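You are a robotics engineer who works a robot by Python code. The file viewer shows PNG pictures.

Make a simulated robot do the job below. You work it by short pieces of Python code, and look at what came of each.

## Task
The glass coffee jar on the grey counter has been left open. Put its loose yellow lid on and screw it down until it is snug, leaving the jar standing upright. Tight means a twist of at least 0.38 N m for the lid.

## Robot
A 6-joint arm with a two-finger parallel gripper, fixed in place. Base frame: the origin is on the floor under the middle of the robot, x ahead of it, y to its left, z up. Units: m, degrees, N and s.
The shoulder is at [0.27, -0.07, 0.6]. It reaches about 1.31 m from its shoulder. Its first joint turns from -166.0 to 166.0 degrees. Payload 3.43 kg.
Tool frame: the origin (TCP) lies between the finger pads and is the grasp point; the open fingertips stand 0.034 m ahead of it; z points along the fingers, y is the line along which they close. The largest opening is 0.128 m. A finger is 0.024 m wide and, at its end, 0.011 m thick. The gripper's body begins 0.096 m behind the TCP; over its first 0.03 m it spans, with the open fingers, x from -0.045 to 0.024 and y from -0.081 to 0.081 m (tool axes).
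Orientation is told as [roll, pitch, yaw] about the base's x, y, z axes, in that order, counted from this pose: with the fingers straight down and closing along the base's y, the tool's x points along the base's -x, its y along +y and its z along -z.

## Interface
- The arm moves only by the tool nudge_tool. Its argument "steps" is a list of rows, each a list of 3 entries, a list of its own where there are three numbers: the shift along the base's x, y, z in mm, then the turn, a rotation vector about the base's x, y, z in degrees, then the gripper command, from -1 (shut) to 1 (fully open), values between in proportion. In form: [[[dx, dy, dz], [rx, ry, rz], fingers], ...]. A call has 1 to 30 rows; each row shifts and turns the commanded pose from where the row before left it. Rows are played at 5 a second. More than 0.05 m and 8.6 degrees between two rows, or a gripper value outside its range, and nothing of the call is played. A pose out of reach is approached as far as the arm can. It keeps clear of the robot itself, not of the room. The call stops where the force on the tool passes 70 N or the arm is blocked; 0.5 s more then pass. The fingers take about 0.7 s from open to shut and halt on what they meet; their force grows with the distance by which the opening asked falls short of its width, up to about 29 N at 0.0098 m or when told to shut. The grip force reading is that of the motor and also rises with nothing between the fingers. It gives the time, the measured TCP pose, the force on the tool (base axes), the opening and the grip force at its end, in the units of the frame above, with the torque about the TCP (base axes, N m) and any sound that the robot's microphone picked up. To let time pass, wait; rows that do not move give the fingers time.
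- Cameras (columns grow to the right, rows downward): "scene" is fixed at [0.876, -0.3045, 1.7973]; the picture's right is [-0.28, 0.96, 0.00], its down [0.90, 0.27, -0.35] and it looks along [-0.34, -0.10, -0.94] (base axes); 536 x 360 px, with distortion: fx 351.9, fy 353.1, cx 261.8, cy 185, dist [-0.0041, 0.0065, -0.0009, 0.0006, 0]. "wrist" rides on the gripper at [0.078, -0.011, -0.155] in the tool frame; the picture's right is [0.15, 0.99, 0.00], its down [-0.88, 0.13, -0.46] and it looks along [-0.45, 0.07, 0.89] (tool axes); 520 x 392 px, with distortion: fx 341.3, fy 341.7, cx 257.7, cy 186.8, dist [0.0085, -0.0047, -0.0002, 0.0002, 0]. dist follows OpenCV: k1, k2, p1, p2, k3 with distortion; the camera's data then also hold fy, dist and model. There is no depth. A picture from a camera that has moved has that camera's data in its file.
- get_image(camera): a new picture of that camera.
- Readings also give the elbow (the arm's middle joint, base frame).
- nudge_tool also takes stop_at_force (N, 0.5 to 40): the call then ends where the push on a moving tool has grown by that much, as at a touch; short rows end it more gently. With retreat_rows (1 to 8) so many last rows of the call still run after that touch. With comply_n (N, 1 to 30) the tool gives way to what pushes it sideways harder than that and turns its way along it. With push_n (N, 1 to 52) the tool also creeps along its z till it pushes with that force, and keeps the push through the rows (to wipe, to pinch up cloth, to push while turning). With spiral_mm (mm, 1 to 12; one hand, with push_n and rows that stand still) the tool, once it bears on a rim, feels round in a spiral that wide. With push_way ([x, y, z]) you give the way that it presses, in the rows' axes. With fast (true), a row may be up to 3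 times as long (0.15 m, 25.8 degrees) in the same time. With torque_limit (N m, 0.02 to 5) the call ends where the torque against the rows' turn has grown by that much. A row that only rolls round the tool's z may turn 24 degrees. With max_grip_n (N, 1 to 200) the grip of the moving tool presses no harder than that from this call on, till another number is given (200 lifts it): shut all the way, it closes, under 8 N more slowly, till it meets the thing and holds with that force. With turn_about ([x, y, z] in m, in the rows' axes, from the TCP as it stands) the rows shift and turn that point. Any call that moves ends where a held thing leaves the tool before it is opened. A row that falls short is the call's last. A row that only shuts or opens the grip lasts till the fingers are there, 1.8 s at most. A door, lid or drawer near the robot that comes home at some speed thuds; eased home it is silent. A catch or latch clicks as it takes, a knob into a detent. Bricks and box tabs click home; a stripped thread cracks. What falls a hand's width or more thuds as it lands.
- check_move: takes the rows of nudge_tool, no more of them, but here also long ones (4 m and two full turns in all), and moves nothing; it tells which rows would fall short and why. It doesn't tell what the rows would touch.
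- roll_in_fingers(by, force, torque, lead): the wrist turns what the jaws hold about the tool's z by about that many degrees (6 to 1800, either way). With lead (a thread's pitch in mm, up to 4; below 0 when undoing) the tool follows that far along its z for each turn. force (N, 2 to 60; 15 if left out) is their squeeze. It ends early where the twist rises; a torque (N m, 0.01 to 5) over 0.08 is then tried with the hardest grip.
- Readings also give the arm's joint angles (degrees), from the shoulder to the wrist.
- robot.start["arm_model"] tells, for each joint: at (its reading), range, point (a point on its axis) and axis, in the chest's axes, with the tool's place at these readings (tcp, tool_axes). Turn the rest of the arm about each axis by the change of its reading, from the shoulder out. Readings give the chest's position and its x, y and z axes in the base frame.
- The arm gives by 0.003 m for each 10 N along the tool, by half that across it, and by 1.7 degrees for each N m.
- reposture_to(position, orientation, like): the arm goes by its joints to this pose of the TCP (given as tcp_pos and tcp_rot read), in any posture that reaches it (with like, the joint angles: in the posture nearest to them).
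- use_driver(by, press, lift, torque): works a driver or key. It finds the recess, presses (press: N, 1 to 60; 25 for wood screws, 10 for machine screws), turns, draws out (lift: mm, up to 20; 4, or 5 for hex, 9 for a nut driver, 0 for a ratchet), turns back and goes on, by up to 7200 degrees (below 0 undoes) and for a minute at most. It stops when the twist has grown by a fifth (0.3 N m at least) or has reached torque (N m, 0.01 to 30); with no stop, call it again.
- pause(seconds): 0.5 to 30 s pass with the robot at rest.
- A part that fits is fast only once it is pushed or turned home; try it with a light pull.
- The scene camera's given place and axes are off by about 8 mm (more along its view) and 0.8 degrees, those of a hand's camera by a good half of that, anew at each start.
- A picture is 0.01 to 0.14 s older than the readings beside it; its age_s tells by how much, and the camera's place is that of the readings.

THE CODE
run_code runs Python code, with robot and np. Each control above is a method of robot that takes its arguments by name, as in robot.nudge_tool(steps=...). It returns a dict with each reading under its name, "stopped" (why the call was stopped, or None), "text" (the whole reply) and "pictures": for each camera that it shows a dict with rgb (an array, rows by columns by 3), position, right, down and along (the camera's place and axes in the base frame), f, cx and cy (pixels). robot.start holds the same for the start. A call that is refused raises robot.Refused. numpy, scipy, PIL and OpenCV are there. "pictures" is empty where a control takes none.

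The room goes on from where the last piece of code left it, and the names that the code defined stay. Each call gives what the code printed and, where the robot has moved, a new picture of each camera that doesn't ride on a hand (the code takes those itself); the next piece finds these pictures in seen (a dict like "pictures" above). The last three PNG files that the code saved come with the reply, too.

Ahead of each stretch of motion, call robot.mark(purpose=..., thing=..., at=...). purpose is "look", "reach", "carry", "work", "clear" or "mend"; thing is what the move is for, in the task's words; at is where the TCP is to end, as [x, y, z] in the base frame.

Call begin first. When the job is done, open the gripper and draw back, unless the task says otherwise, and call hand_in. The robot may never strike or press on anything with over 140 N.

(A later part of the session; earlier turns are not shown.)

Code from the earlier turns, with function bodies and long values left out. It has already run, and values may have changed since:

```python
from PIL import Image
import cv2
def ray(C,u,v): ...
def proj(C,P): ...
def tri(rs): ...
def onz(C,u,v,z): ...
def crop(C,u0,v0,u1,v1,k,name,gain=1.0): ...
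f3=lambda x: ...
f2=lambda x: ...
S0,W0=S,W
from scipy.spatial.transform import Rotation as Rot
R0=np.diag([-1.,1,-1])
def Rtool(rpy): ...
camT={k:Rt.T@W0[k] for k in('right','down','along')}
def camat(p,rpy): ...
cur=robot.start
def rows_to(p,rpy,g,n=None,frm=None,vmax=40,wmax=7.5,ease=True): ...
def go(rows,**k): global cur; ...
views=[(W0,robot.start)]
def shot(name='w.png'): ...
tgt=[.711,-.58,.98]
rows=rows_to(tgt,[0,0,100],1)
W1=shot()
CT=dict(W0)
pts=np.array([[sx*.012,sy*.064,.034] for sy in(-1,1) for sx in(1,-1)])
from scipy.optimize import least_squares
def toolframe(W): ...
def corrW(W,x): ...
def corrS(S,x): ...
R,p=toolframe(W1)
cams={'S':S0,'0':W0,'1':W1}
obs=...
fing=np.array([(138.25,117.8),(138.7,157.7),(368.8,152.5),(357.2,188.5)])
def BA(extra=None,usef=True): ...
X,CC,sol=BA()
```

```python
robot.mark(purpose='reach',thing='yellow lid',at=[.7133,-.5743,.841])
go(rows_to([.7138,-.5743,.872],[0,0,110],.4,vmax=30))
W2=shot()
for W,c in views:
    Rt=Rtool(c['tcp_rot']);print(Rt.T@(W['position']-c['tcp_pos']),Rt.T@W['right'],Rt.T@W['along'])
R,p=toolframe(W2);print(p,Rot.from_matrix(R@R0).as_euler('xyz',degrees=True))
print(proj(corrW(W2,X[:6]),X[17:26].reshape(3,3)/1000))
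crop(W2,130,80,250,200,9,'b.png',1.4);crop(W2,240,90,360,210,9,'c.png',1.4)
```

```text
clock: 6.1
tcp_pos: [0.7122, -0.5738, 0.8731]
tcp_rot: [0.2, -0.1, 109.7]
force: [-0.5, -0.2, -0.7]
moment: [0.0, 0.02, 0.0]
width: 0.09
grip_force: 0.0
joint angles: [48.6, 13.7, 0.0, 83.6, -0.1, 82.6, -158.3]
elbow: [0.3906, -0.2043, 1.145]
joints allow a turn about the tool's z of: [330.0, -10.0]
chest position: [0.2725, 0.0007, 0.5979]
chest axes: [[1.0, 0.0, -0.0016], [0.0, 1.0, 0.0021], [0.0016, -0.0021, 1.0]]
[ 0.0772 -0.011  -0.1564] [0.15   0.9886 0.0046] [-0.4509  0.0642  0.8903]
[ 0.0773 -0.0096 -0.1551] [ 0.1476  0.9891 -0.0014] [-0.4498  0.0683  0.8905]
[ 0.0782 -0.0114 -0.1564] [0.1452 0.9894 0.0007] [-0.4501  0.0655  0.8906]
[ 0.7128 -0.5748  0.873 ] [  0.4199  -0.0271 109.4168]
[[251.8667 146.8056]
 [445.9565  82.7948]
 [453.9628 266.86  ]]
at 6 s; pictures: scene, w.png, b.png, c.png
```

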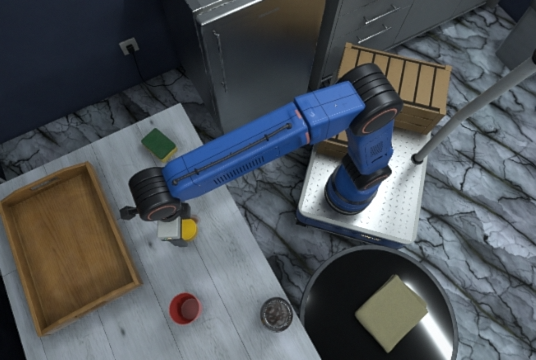

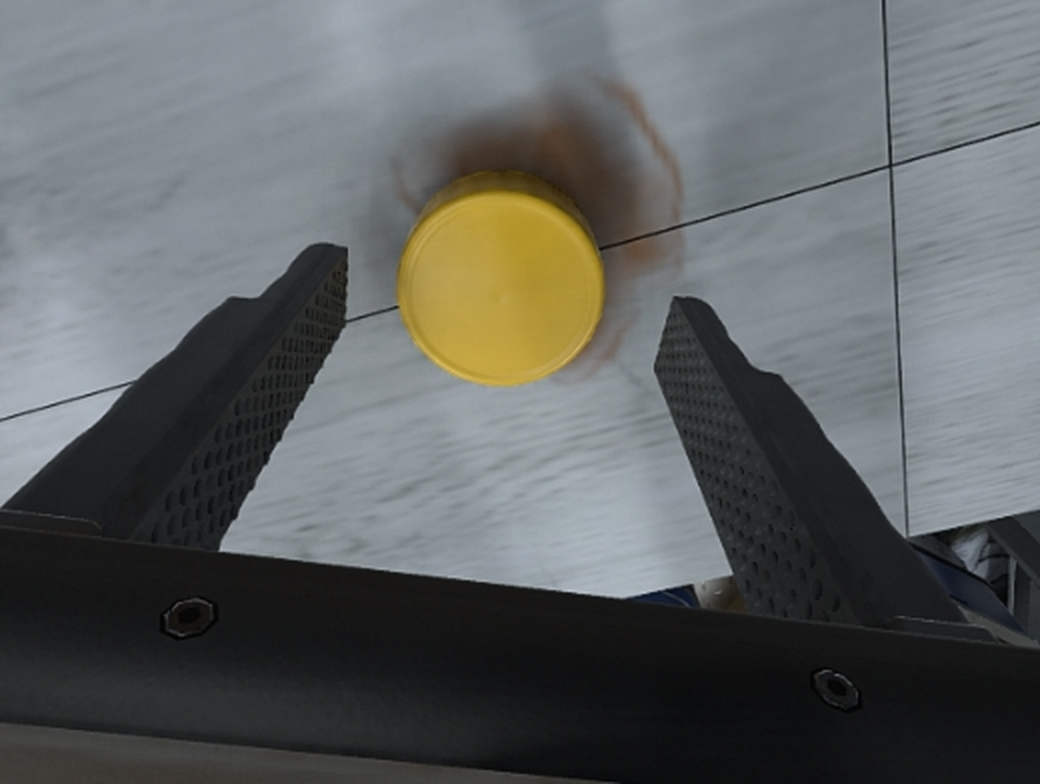

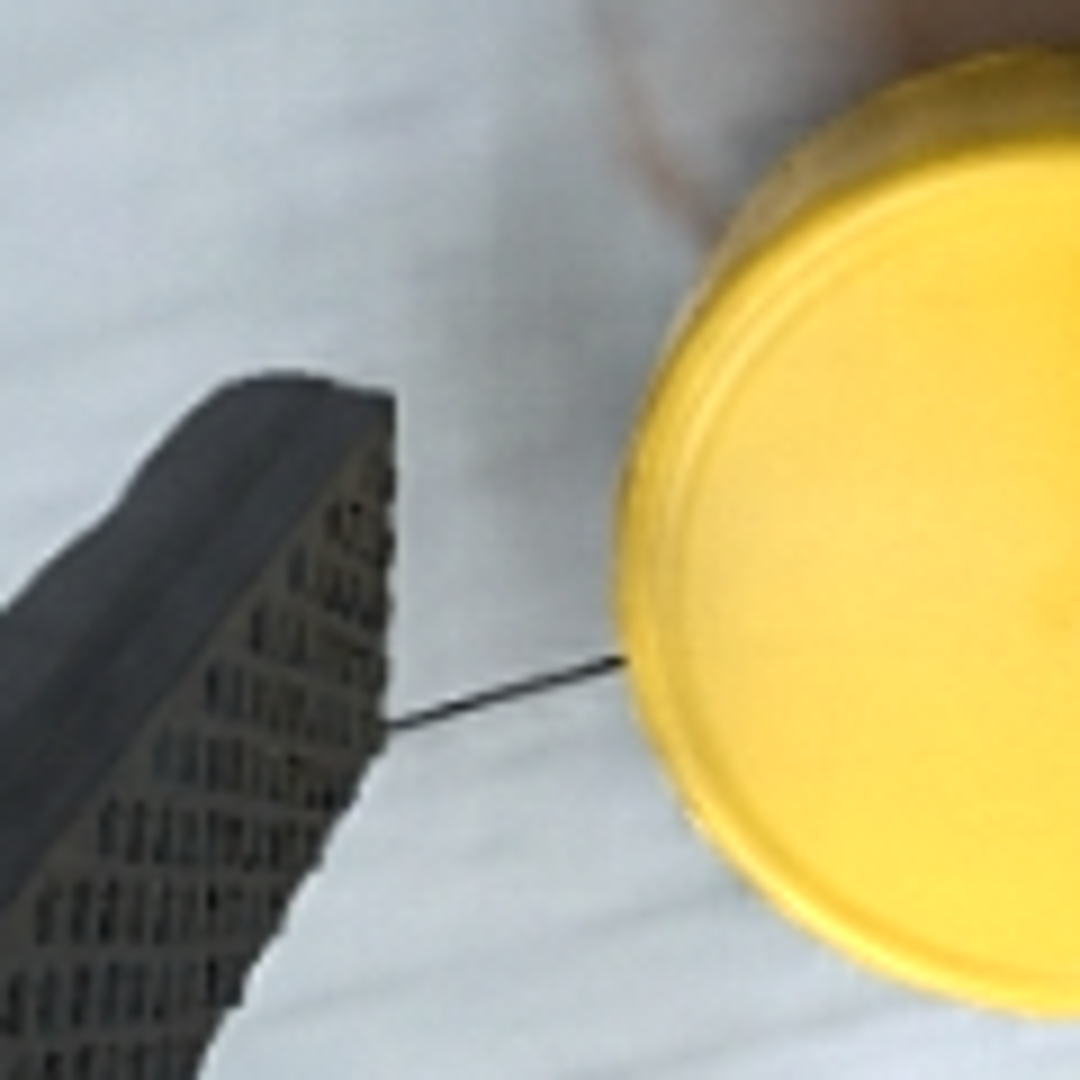

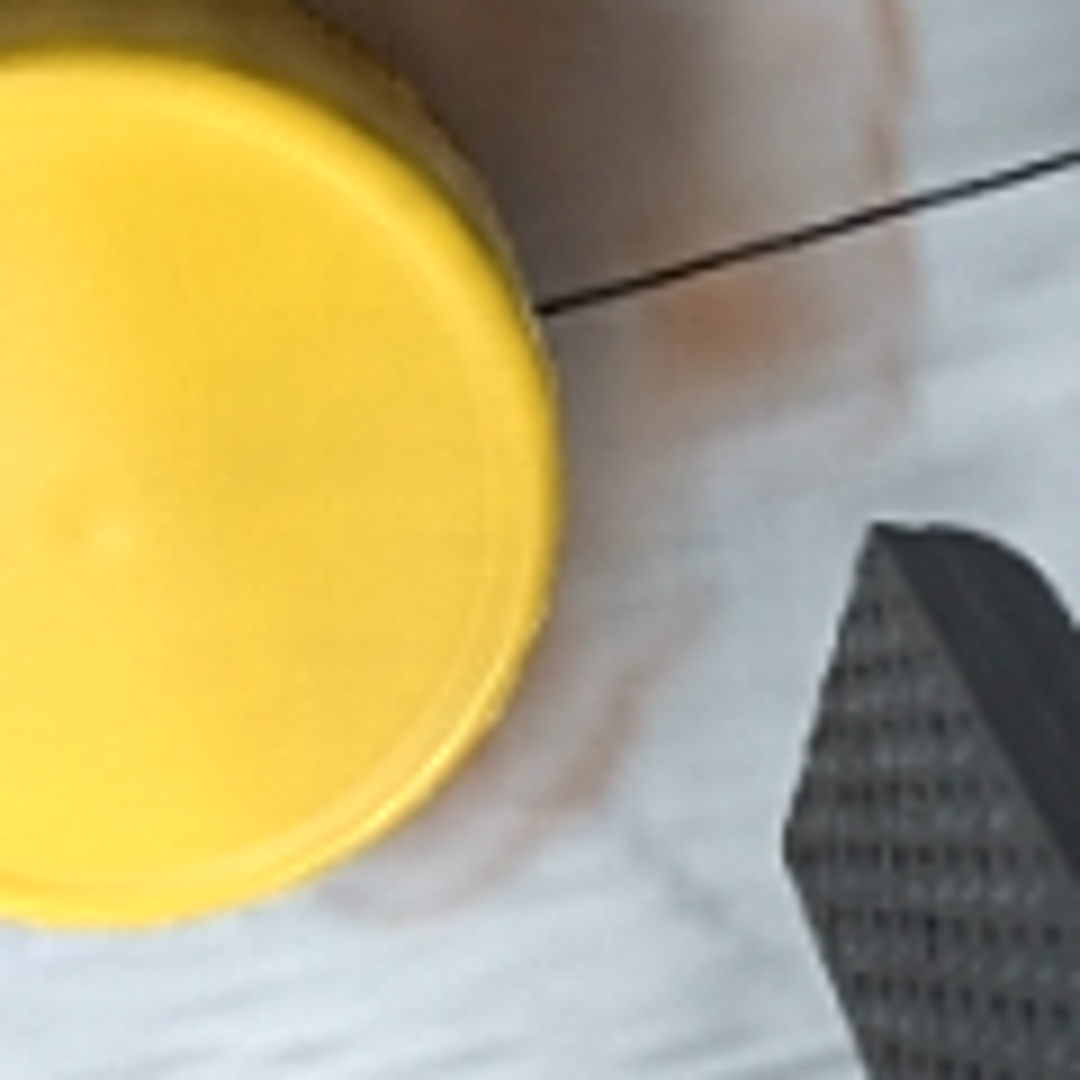

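```python
a=np.array([-.4503,.0665,.8904]);a/=np.linalg.norm(a);r_=np.array([.1472,.9891,.0005]);r_-=a*(r_@a);r_/=np.linalg.norm(r_)
camT={'along':a,'right':r_,'down':np.cross(a,r_),'position':np.array([.0777,-.0108,-.1553])};CT.update(camT)
cams['2']=W2
obs['lid'][1]['2']=(240+92/9-.5,90+530/9-.5);obs['seamx'][1]['2']=(f2(890),f2(165));obs['seam'][1]['2']=(f2(908),f2(537))
fings=[(127.9,fing),(90.0,np.array([(130+397/9,80+395/9),(130+386/9,80+745/9),(240+872/9,90+521/9),(240+782/9,90+850/9)])-.5)]
def BA(extra=None,e0=[],show=True):
    names=list(obs);wk=[k for k in cams if k!='S'];nP=17+3*len(names);nE=nP+6*len(wk)
    def cs(x):
        C={'S':corrS(cams['S'],x[6:12])}
        for i,k in enumerate(wk):C[k]=corrS(corrW(cams[k],x[:6]),x[nP+6*i:nP+6*i+6])
        return C
    P0=[tri([ray(cams[k],*uv) for k,uv in obs[n][1].items()])[0] for n in names]
    x0=np.r_[np.zeros(12),800,0,12,0,34,np.ravel(P0)*1000,np.zeros(6*len(wk)),e0]
    def res(x):
        C=cs(x);r=[x[:3]/3.5,x[3:6]/.35,x[6:9]/np.array([6,6,10]),x[9:12]/.6]
        r.append([x[13]/.7,(x[14]-12)/.5,(x[15]-.5)/1.5,(x[16]-33.5)/1.])
        r.append((x[nP:nE].reshape(-1,6)/np.array([.5,.5,.5,.08,.08,.08])).ravel())
        for wd,fg in fings:
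            pts=np.array([[x[13]+sx*x[14],sy*(wd/2+x[15]),x[16]] for sy in(-1,1) for sx in(1,-1)])/1000
            r.append((proj(corrW(CT,x[:6]),pts)-fg).ravel()/.4)
        for i,n in enumerate(names):
            P=x[17+3*i:20+3*i]
            if obs[n][0]:r.append([(P[2]-x[12])/.5])
            for k,uv in obs[n][1].items():r.append((proj(C[k],P/1000)[0]-uv)/.5)
        if extra:r.append(extra(x[nE:],C,x))
        return np.concatenate(r)
    s=least_squares(res,x0,loss='soft_l1',f_scale=2);x=s.x;sd=np.sqrt(np.diag(np.linalg.inv(s.jac.T@s.jac)))
    print('cost',s.cost,len(s.fun)-len(x));print('wrist',x[:6].round(2),sd[:6].round(2));print('scene',x[6:12].round(2));print('table,fing',x[12:17].round(2),sd[12].round(2))
    for i,n in enumerate(names[:8]):print(n,x[17+3*i:20+3*i].round(1),sd[17+3*i:20+3*i].round(1))
    print(x[nP:nE].reshape(-1,6).round(2));print('extra',x[nE:].round(2),sd[nE:].round(2))
    return x,cs(x),s
X,CC,sol=BA()
for k in '012':
    R,p=toolframe(cams[k]);print(p,Rot.from_matrix(R@R0).as_euler('xyz',degrees=True))
def circ(c,r,z,n=120):
    t=np.linspace(0,2*np.pi,n);return np.stack([c[0]+r*np.cos(t),c[1]+r*np.sin(t),z+0*t],1)
def overlay(C,box,k,curves,name,gain=1.):
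    im=np.array(crop(C,*box,k,name,gain))
    for P,col in curves:
        q=(proj(C,P)+.5-box[:2])*k
        for a in q:cv2.circle(im,(int(round(a[0])),int(round(a[1]))),1,col,-1)
    Image.fromarray(im).save(name)
L=X[17:20]/1000
overlay(CC['2'],(185,75,315,205),8,[(circ(L,.0318,L[2]),(255,0,0)),(circ(L,.0325,X[12]/1000),(0,0,255))],'a.png')
overlay(CC['0'],(170,240,240,300),14,[(circ(L,.0318,L[2]),(255,0,0)),(circ(L,.0325,X[12]/1000),(0,0,255))],'b.png')
```

```text
cost 9.351727051826732 36
wrist [-4.74  2.61  6.61  0.09 -0.21 -0.32] [1.12 0.54 1.67 0.14 0.2  0.08]
scene [ 1.13  1.57  1.63  0.31 -0.16 -0.31]
table,fing [801.7    0.06  11.71   0.77  33.13] 2.18
lid [ 714.1 -572.3  827.1] [0.6 0.9 2.6]
seamx [ 622.4 -660.3  801.4] [0.9 1.  2.2]
seam [ 512.6 -550.3  802. ] [1.1 0.8 2.1]
corner [ 318.9 -741.3  801.7] [1.4 1.4 2.2]
knot [ 412.  -805.8  801.7] [1.3 1.6 2.2]
[[ 0.08  0.09  0.05  0.01 -0.03  0.04]
 [ 0.24  0.09  0.1   0.01 -0.03  0.  ]
 [-0.33 -0.19 -0.15 -0.03  0.01 -0.01]]
extra [] []
[ 0.3345 -0.5356  1.1649] [-0.1302 -0.0481  0.0675]
[ 0.7106 -0.5799  0.9801] [ -0.2951  -0.2667 100.3211]
[ 0.7131 -0.574   0.8741] [  0.1896  -0.0761 109.584 ]
at 6 s; pictures: a.png, b.png
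```

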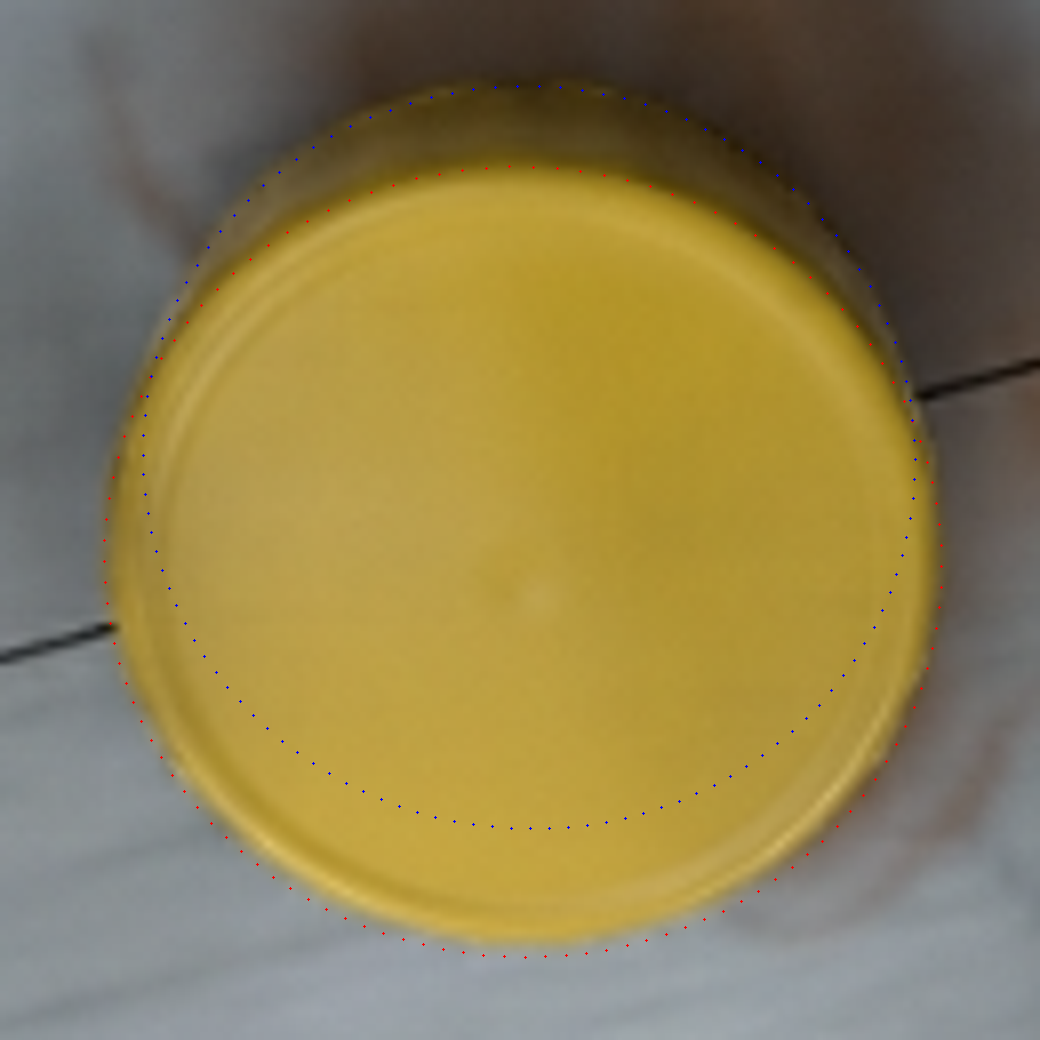

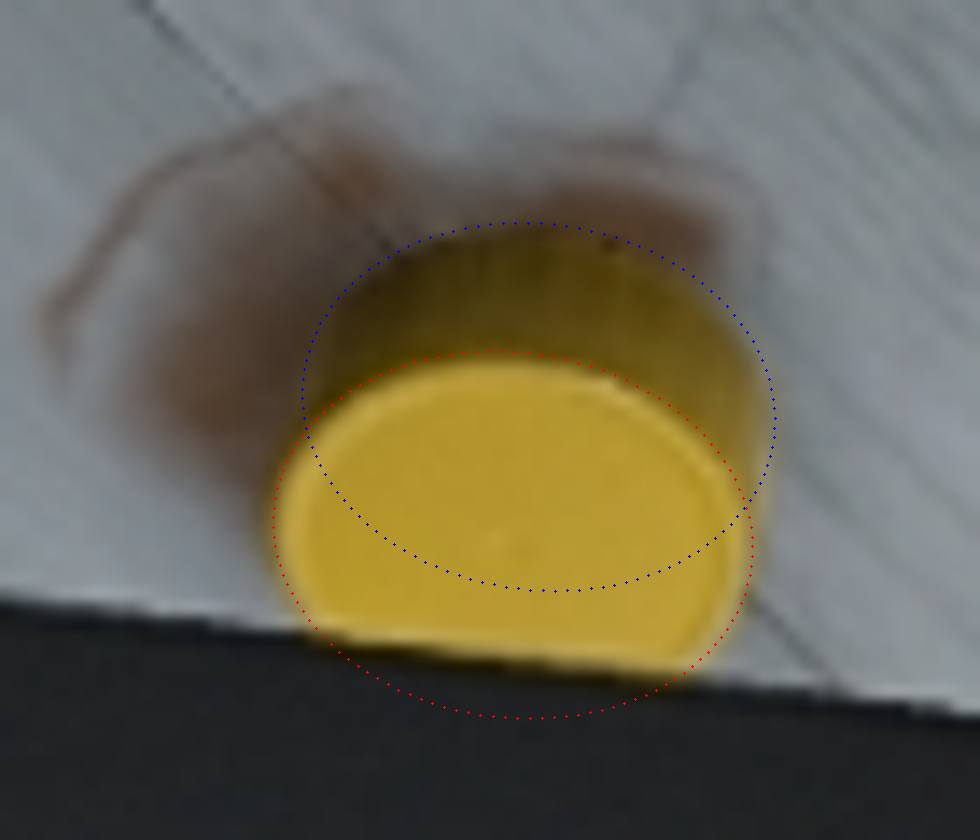

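```python
def est():
    W,c=views[-1];R,p=toolframe(W);return (p+np.array(c['tcp_pos']))/2,Rot.from_matrix([R@R0,Rtool(c['tcp_rot'])@R0]).mean().as_euler('xyz',degrees=True)
robot.mark(purpose='reach',thing='yellow lid',at=[.7141,-.5725,.841])
go(rows_to([.7141,-.5725,.841],[0,0,110],.4,n=4,frm=est()),stop_at_force=8)
W3=shot();print(est())
C=corrW(W3,X[:6]);print(proj(C,X[17:26].reshape(3,3)/1000))
overlay(C,(180,90,330,240),7,[(circ(L,.0315,L[2]),(255,0,0)),(circ(L,.0325,X[12]/1000),(0,0,255)),(L[None],(255,0,0))],'a.png')
```

```text
clock: 7.8
tcp_pos: [0.7136, -0.5718, 0.842]
tcp_rot: [0.4, 0.3, 110.3]
force: [0.1, 0.1, 0.5]
moment: [0.01, -0.04, 0.02]
width: 0.09
grip_force: 0.0
joint angles: [48.4, 13.7, 0.0, 87.3, -0.4, 78.7, -158.5]
elbow: [0.3896, -0.2051, 1.1502]
joints allow a turn about the tool's z of: [330.0, -10.0]
chest position: [0.2725, 0.0007, 0.5979]
chest axes: [[1.0, 0.0, -0.0016], [0.0, 1.0, 0.0021], [0.0016, -0.0021, 1.0]]
(array([ 0.7134, -0.5719,  0.8425]), array([  0.3593,   0.254 , 110.2489]))
[[251.3736 166.3431]
 [475.295   92.6287]
 [474.9454 296.2033]]
at 8 s; pictures: scene, w.png, a.png
```

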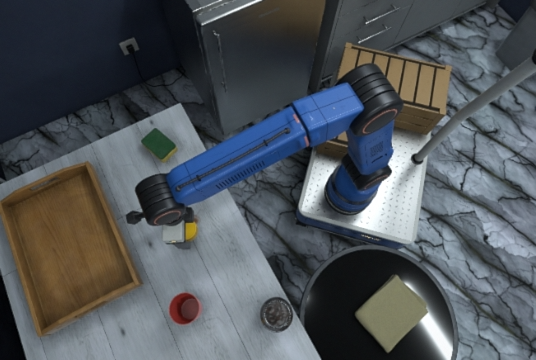

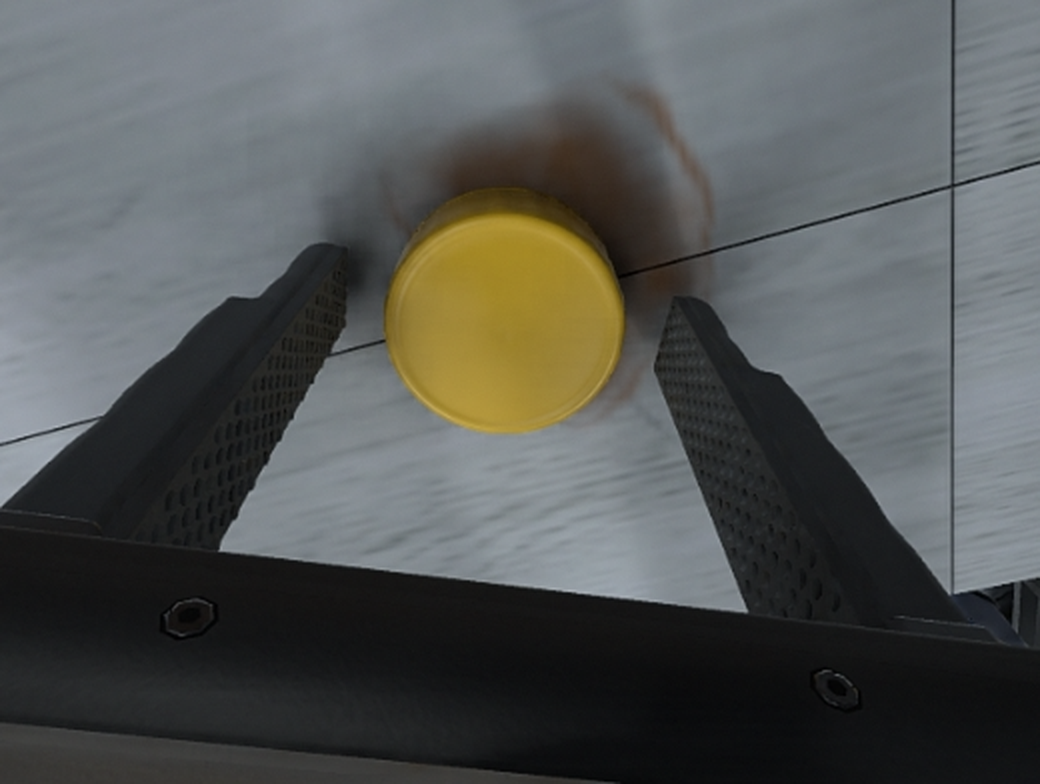

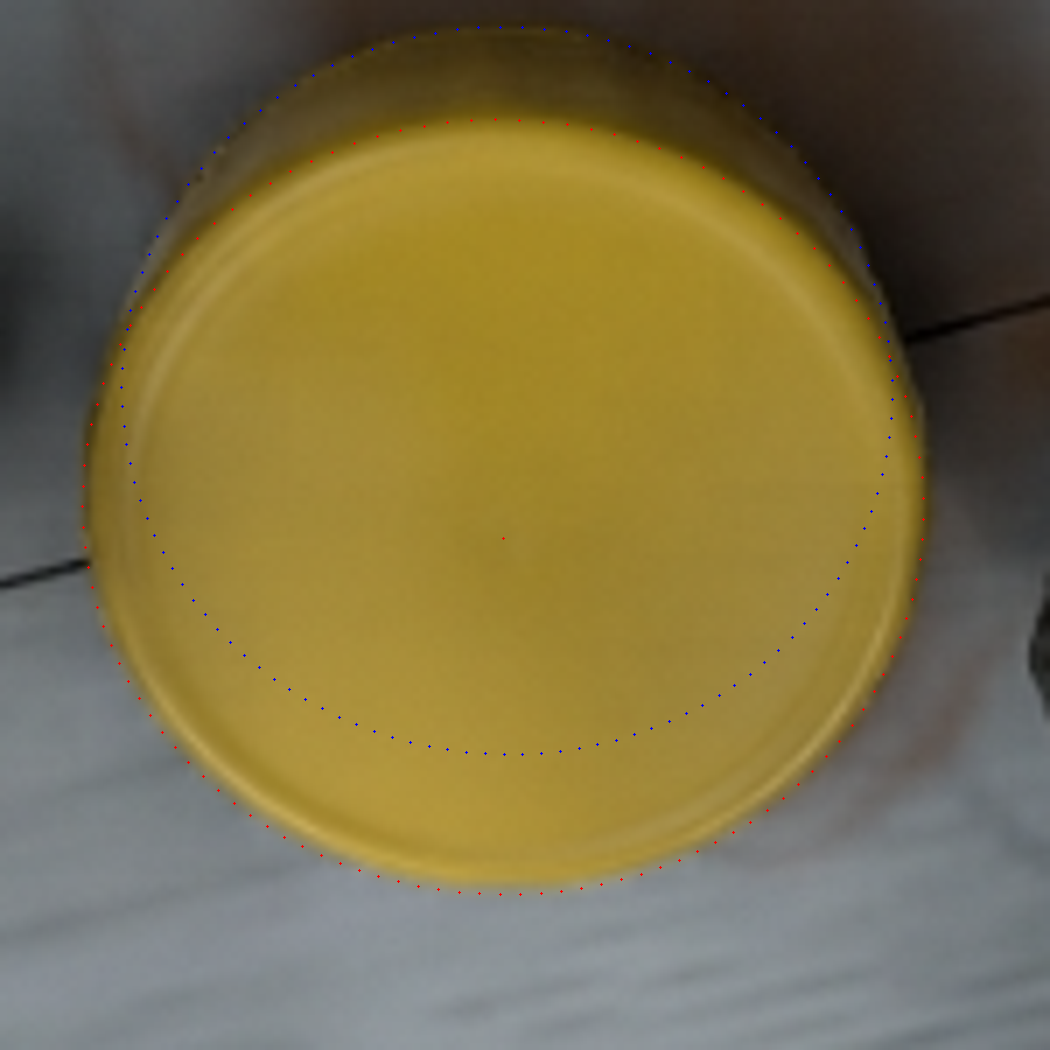

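```python
cams['3']=W3
obs['seamx'][1]['3']=(f2(952),f2(186));obs['seam'][1]['3']=(f2(953),f2(594));obs['lid'][1]['3']=(251.6,165.9)
robot.mark(purpose='reach',thing='yellow lid',at=[.7141,-.5725,.842])
go([[[0,0,0],[0,0,0],-1]])
W4=shot();print(est())
C=corrW(W4,X[:6])
overlay(C,(180,90,330,240),7,[(circ(L,.0315,L[2]),(255,0,0)),(circ(L,.0325,X[12]/1000),(0,0,255)),(L[None],(255,0,0))],'a.png')
im=cv2.resize(W4['rgb'],None,fx=2,fy=2).copy()
cands=[((.78,-.43,1.05),130),((.80,-.39,1.06),135),((.815,-.36,1.06),140),((.83,-.33,1.06),143),((.857,-.274,1.06),148)]
for i,(p,y) in enumerate(cands):
    C=corrW(camat(p,[0,0,y]),X[:6])
    for z,r in((.8,.04),(.92,.03)):
        q=proj(C,circ((.857,-.27),r,z))*2
        cv2.polylines(im,[q.astype(np.int32)],True,[(255,0,0),(0,255,0),(0,0,255),(255,0,255),(0,255,255)][i],1)
Image.fromarray(im).save('b.png')
print(onz(CC['S'],276.2,314,.9))
```

```text
clock: 9.0
tcp_pos: [0.7136, -0.572, 0.8415]
tcp_rot: [0.1, 0.0, 110.2]
force: [-0.1, -0.2, -0.5]
mean force: [-0.25, 0.42, 0.22]
moment: [0.0, 0.02, 0.01]
width: 0.0646
grip_force: 28.6
joint angles: [48.5, 13.8, 0.0, 87.3, -0.1, 78.8, -158.7]
elbow: [0.3883, -0.2056, 1.1445]
joints allow a turn about the tool's z of: [330.0, -10.0]
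chest position: [0.2725, 0.0007, 0.5979]
chest axes: [[1.0, 0.0, -0.0016], [0.0, 1.0, 0.0021], [0.0016, -0.0021, 1.0]]
(array([ 0.7133, -0.572 ,  0.8421]), array([  0.0985,   0.0311, 110.16  ]))
[ 0.8609 -0.2675  0.9   ]
at 9 s; pictures: scene, w.png, a.png, b.png
```

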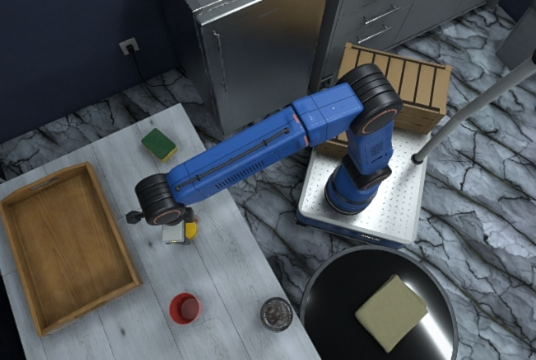

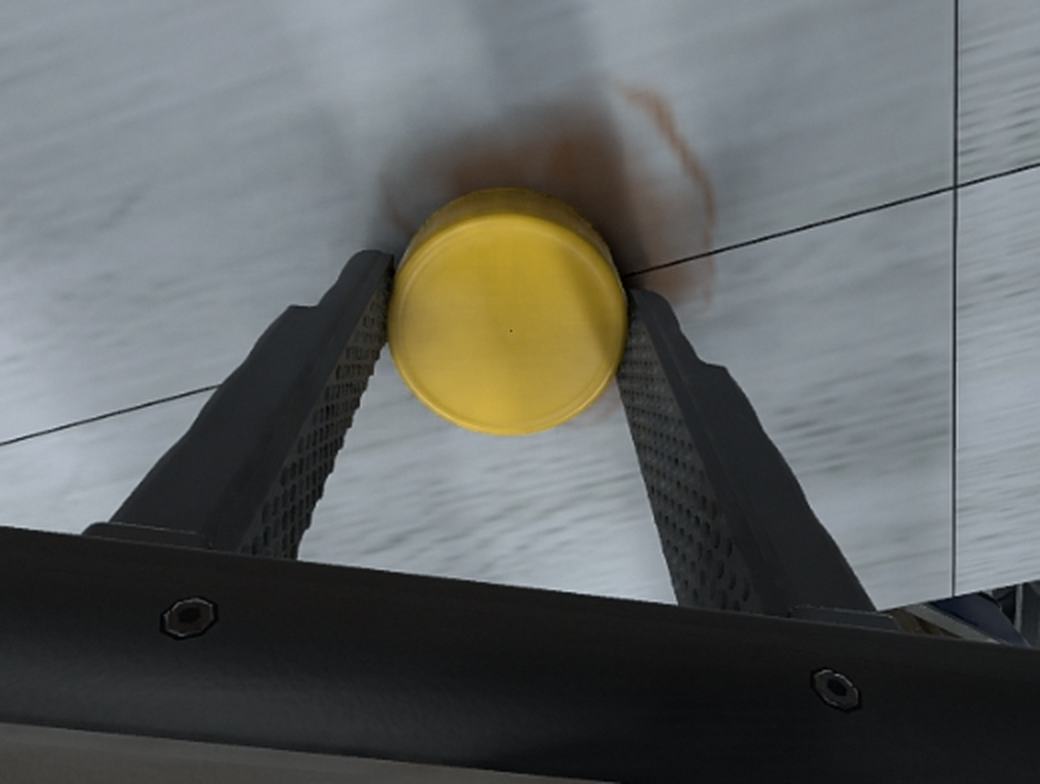

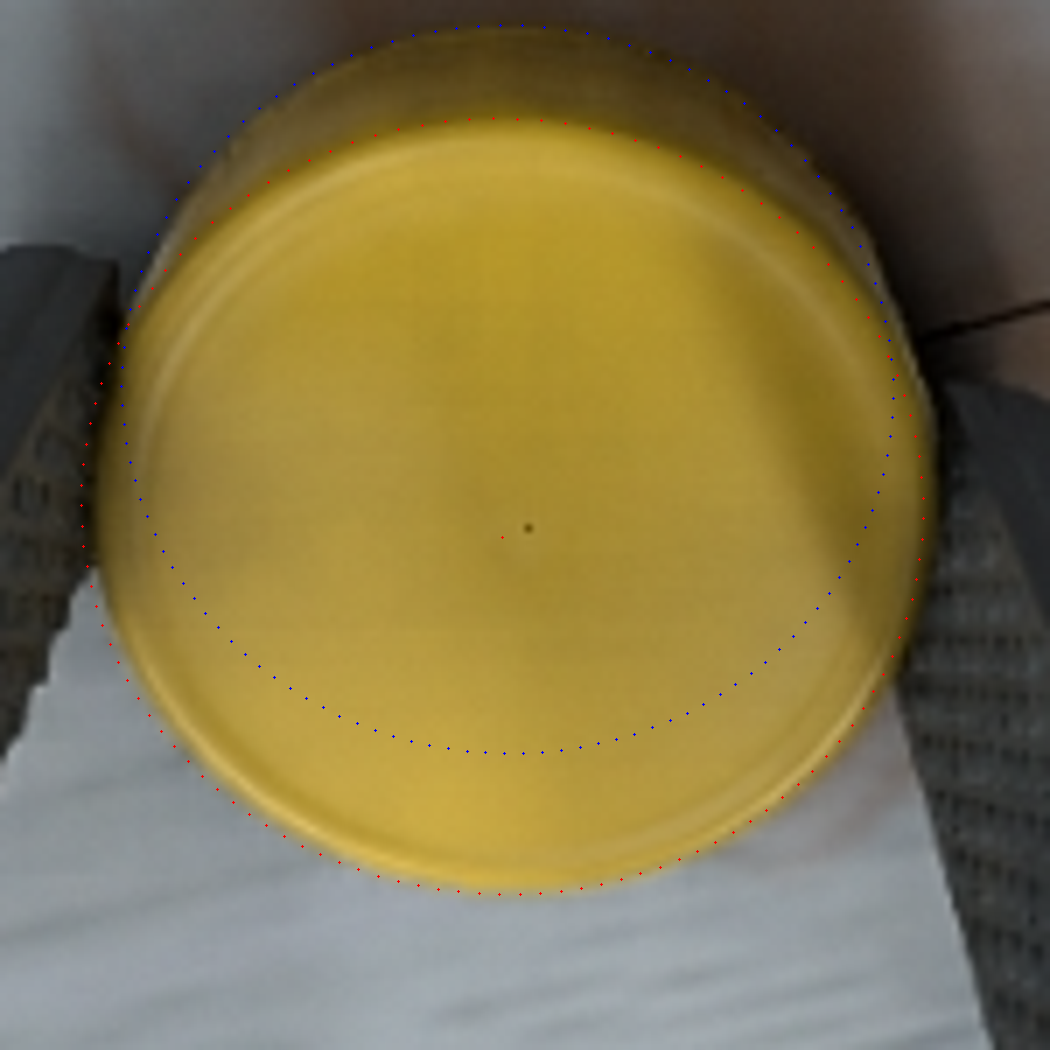

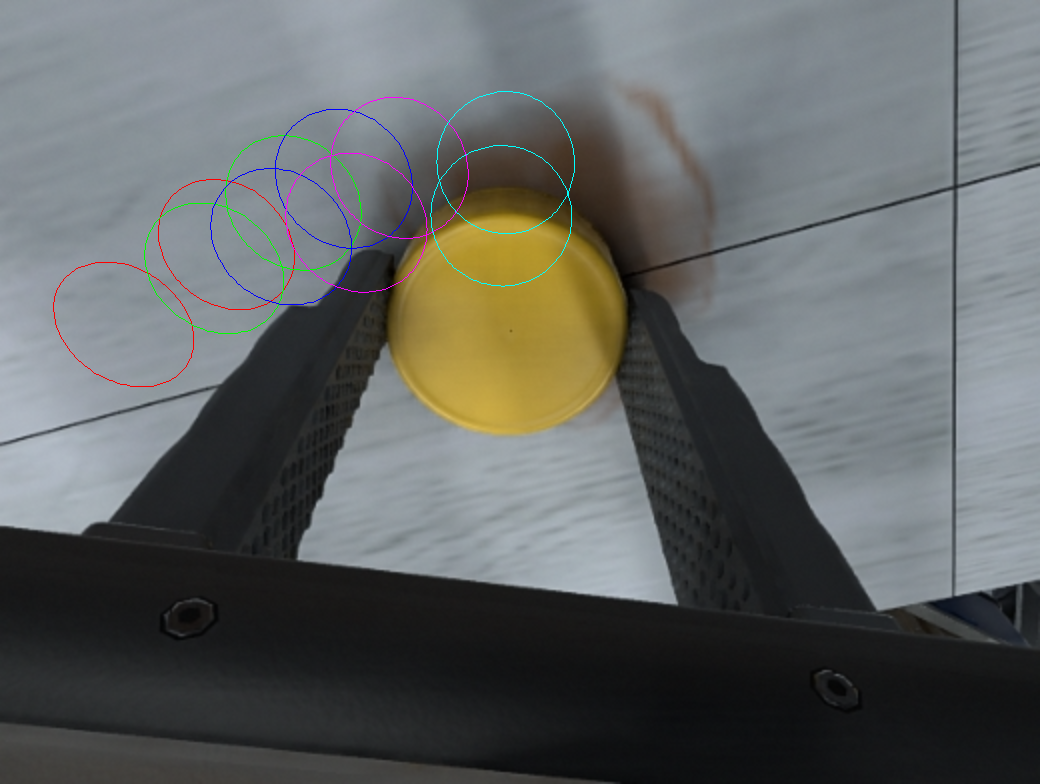

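```python
def bez(ctrl,rpy,g,n,frm=None):
    p0,r0=frm or est();P=[np.array(p0)]+[np.array(c) for c in ctrl]
    w=np.ones(n);w[0]=w[-1]=.35;w[1]=w[-2]=.75;t=np.r_[0,np.cumsum(w)/w.sum()]
    def B(t):
        Q=P
        while len(Q)>1:Q=[(1-t)*a+t*b for a,b in zip(Q,Q[1:])]
        return Q[0]
    pts=np.array([B(x) for x in t]);rv=Rot.from_matrix(Rtool(rpy)@Rtool(r0).T).as_rotvec(degrees=True)
    return [[((pts[i+1]-pts[i])*1000).tolist(),(rv*(t[i+1]-t[i])).tolist(),g] for i in range(n)]
rows=bez([(.716,-.566,1.01),(.80,-.39,1.05)],[0,0,130],-1,11)
print(robot.check_move(steps=rows)['text'])
robot.mark(purpose='carry',thing='yellow lid',at=[.861,-.268,.96])
go(rows)
W5=shot();print(est())
crop(W5,50,50,200,200,7,'a.png',1.3)
```

```text
every row is in reach
clock: 11.6
tcp_pos: [0.8007, -0.3914, 1.051]
tcp_rot: [-0.2, 0.4, 130.0]
force: [0.3, 0.0, 0.2]
moment: [0.03, 0.03, 0.02]
width: 0.0646
grip_force: 29.2
joint angles: [31.1, 10.5, 0.0, 66.9, 0.0, 102.0, -161.1]
elbow: [0.3976, -0.1457, 1.1559]
joints allow a turn about the tool's z of: [330.0, -10.0]
chest position: [0.2726, 0.001, 0.5979]
chest axes: [[1.0, -0.0002, -0.0016], [0.0003, 1.0, 0.0014], [0.0016, -0.0014, 1.0]]
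(array([ 0.7999, -0.3904,  1.051 ]), array([ -0.1879,   0.419 , 130.0247]))
at 12 s; pictures: scene, w.png, a.png
```

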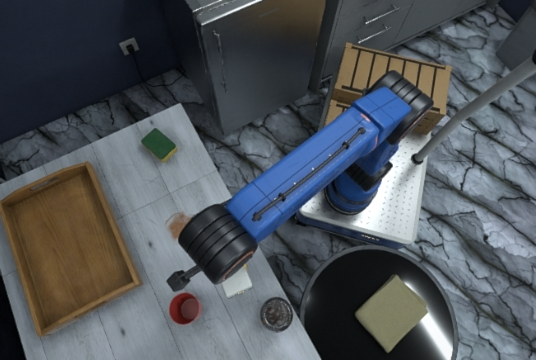

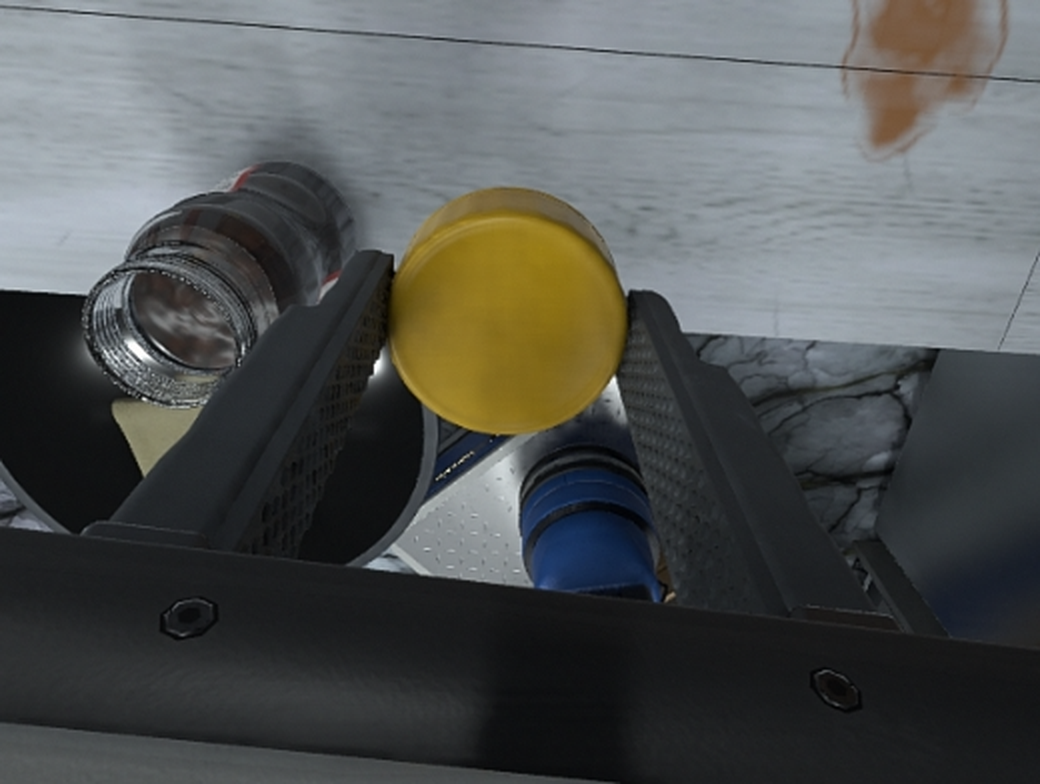

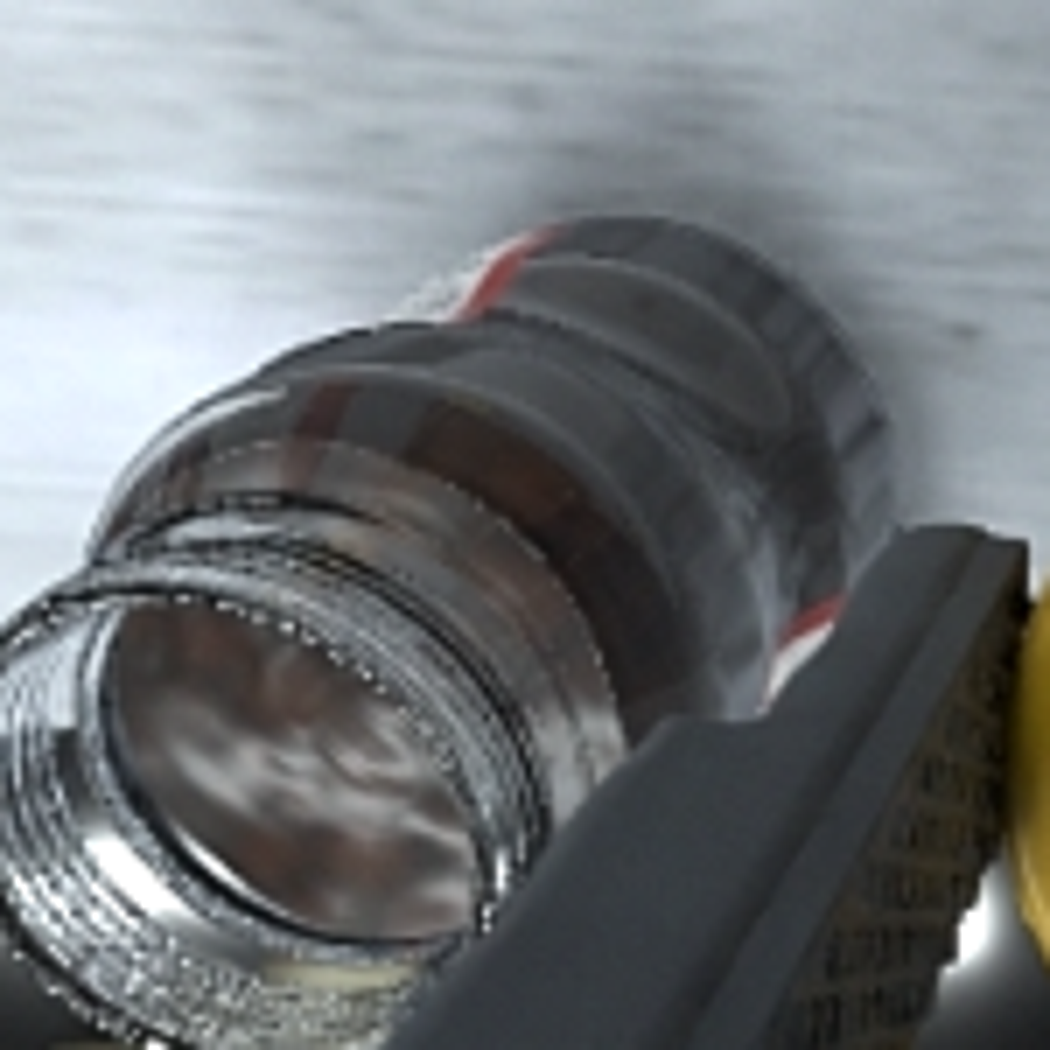

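```python
def avg(cam,n=8):
    Ps=[robot.get_image(camera=cam)['pictures'][cam] for _ in range(n)]
    C=dict(Ps[0]);C['rgb']=np.mean([p['rgb'] for p in Ps],0).round().astype(np.uint8)
    print(np.std([p['position'] for p in Ps],0),Ps[0]['position']);return C
W5a=avg('wrist',4);print(W5['position'])
crop(W5a,30,110,140,220,10,'a.png',1.2)
X,CC,sol=BA()
C=corrW(W5a,X[:6])
J,e=tri([ray(C,f2(168),f2(333)),ray(CC['S'],276.6,314.5)]);print(J,e)
overlay(C,(30,70,190,220),7,[(circ(J,.029,J[2]),(255,0,0)),(circ(J,.037,X[12]/1000+.004),(0,255,0))],'b.png',1.2)
```

```text
[0. 0. 0.] [ 0.8562 -0.4414  1.207 ]
[ 0.8562 -0.4414  1.207 ]
cost 10.365586680227327 42
wrist [-4.96  2.66  6.64  0.11 -0.17 -0.32] [1.08 0.53 1.66 0.14 0.17 0.08]
scene [ 1.22  1.62  1.78  0.32 -0.14 -0.3 ]
table,fing [801.73   0.01  11.7    0.74  33.13] 1.97
lid [ 714.  -572.2  826.6] [0.5 0.9 2.3]
seamx [ 622.3 -660.3  801.4] [0.8 0.9 2. ]
seam [ 512.4 -550.4  802.1] [1.  0.7 1.9]
corner [ 318.8 -741.3  801.7] [1.3 1.3 2. ]
knot [ 411.9 -805.8  801.7] [1.2 1.5 2. ]
[[ 0.1   0.09  0.06  0.01 -0.03  0.04]
 [ 0.2   0.08  0.14  0.01 -0.02  0.01]
 [-0.31 -0.27 -0.09 -0.03  0.03 -0.01]
 [-0.01  0.08 -0.12 -0.01 -0.03 -0.01]]
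extra [] []
[ 0.862  -0.2685  0.9581] [np.float64(0.0006453711423409421), np.float64(0.0006453711423411166)]
at 12 s; pictures: a.png, b.png
```

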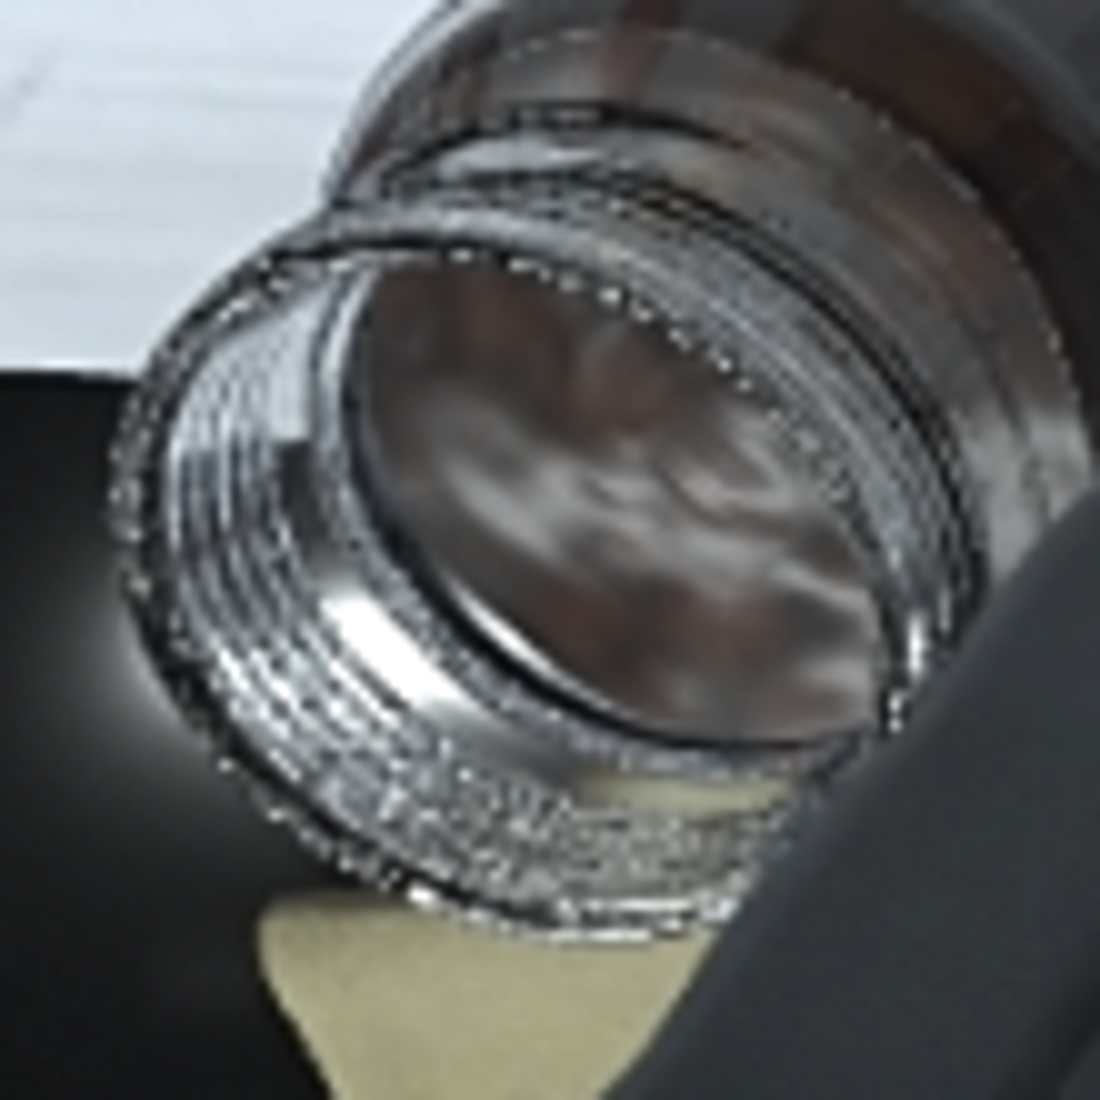

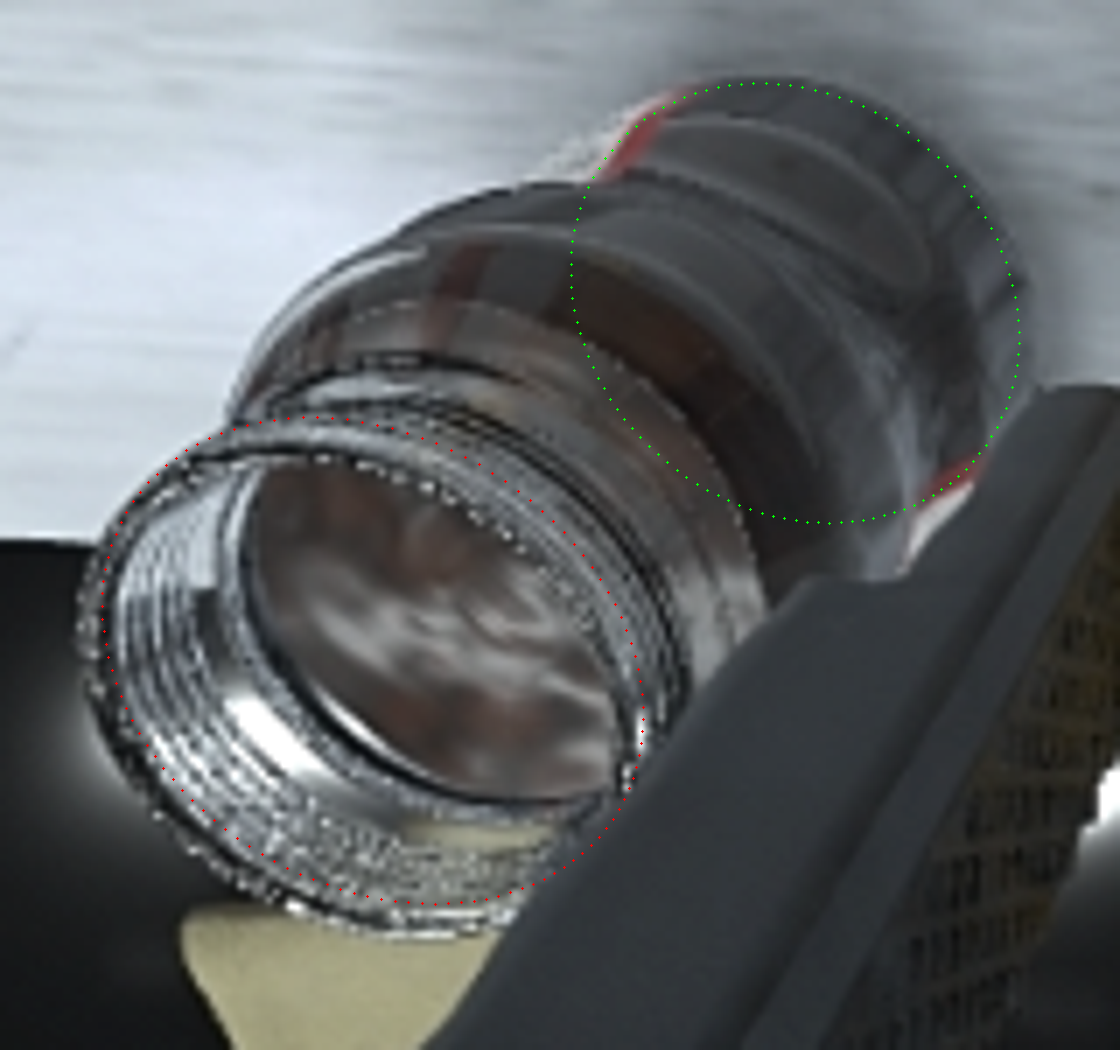

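```python
cams['5']=W5
pp=lambda L,o,k:np.array(L,float)/k+np.array(o)-.5
rimo=pp([(110,500),(120,420),(150,355),(200,298),(260,248),(120,580),(160,680),(218,770),(273,820),(345,870),(415,905),(520,935),(600,944),(660,941),(715,928)],(30,110),10)
rimi=pp([(420,258),(520,275),(610,305),(690,355),(745,398),(800,460),(845,530),(875,610),(882,680)],(30,110),10)
base=pp([(560,222),(630,214),(700,228),(770,266),(830,325),(880,410),(897,490)],(50,50),7)
body=pp([(182,530),(215,385),(300,275),(400,225),(480,213),(580,232),(690,315),(755,420),(776,540),(750,660),(680,765),(590,825),(350,812),(250,735),(200,635)],(250,285),18)
def cres(C,pts,c,r,z):
    return np.array([np.linalg.norm(onz(C,u,v,z/1000)[:2]*1000-c)-r for u,v in pts])
def extra(e,C,x):
    c=e[:2]
    return np.r_[cres(C['5'],rimo,c,e[3],e[2]-.5)/.4,cres(C['5'],rimi,c,e[4],e[2])/.5,(e[3]-e[4]-3)/1,cres(C['5'],base,c,e[5],x[12]+e[6])/.8,(e[6]-4)/3,cres(C['S'],body,c,e[7],e[2]-45)/1.5,(e[7]-e[5])/1.]
X,CC,sol=BA(extra,[862,-268,963,29.5,26.5,38,4,38])
e=X[-8:];J=e[:3]/1000
overlay(CC['5'],(30,70,190,220),7,[(circ(J,e[3]/1000,J[2]),(255,0,0)),(circ(J,e[4]/1000,J[2]),(255,255,0)),(circ(J,e[3]/1000,J[2]-.024),(0,255,255)),(circ(J,e[5]/1000,(X[12]+e[6])/1000),(0,255,0))],'b.png',1.2)
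# lid in tool frame
Ct=corrW(CT,X[:6]);Ct['rgb']=W5a['rgb']
overlay(Ct,(180,85,330,235),7,[(circ((0,0),.0315,.0155),(255,0,0)),(circ((0,0),.0325,.0403),(0,0,255))],'a.png')
```

```text
cost 14.76050874448389 83
wrist [-4.87  2.54  6.75  0.07 -0.21 -0.32] [1.05 0.49 1.65 0.13 0.15 0.08]
scene [ 0.57  1.62  3.6   0.36 -0.19 -0.26]
table,fing [801.94  -0.    11.7    0.73  33.14] 1.91
lid [ 714.  -572.2  826.7] [0.5 0.8 2.2]
seamx [ 622.4 -660.2  801.6] [0.7 0.9 1.9]
seam [ 512.4 -550.3  802.3] [1.  0.7 1.9]
corner [ 318.9 -741.1  801.9] [1.2 1.3 2. ]
knot [ 412.  -805.6  801.9] [1.2 1.4 2. ]
[[ 0.08  0.06  0.05  0.01 -0.02  0.04]
 [ 0.23  0.07  0.14  0.01 -0.02  0.01]
 [-0.31 -0.25 -0.08 -0.03  0.03 -0.01]
 [-0.03  0.12 -0.09 -0.   -0.03 -0.01]
 [ 0.01 -0.02 -0.03 -0.    0.01 -0.  ]]
extra [ 860.58 -267.82  963.11   29.9    27.07   39.58    4.91   38.98] [0.9  1.67 2.74 0.37 0.38 0.93 2.83 0.5 ]
at 12 s; pictures: b.png, a.png
```

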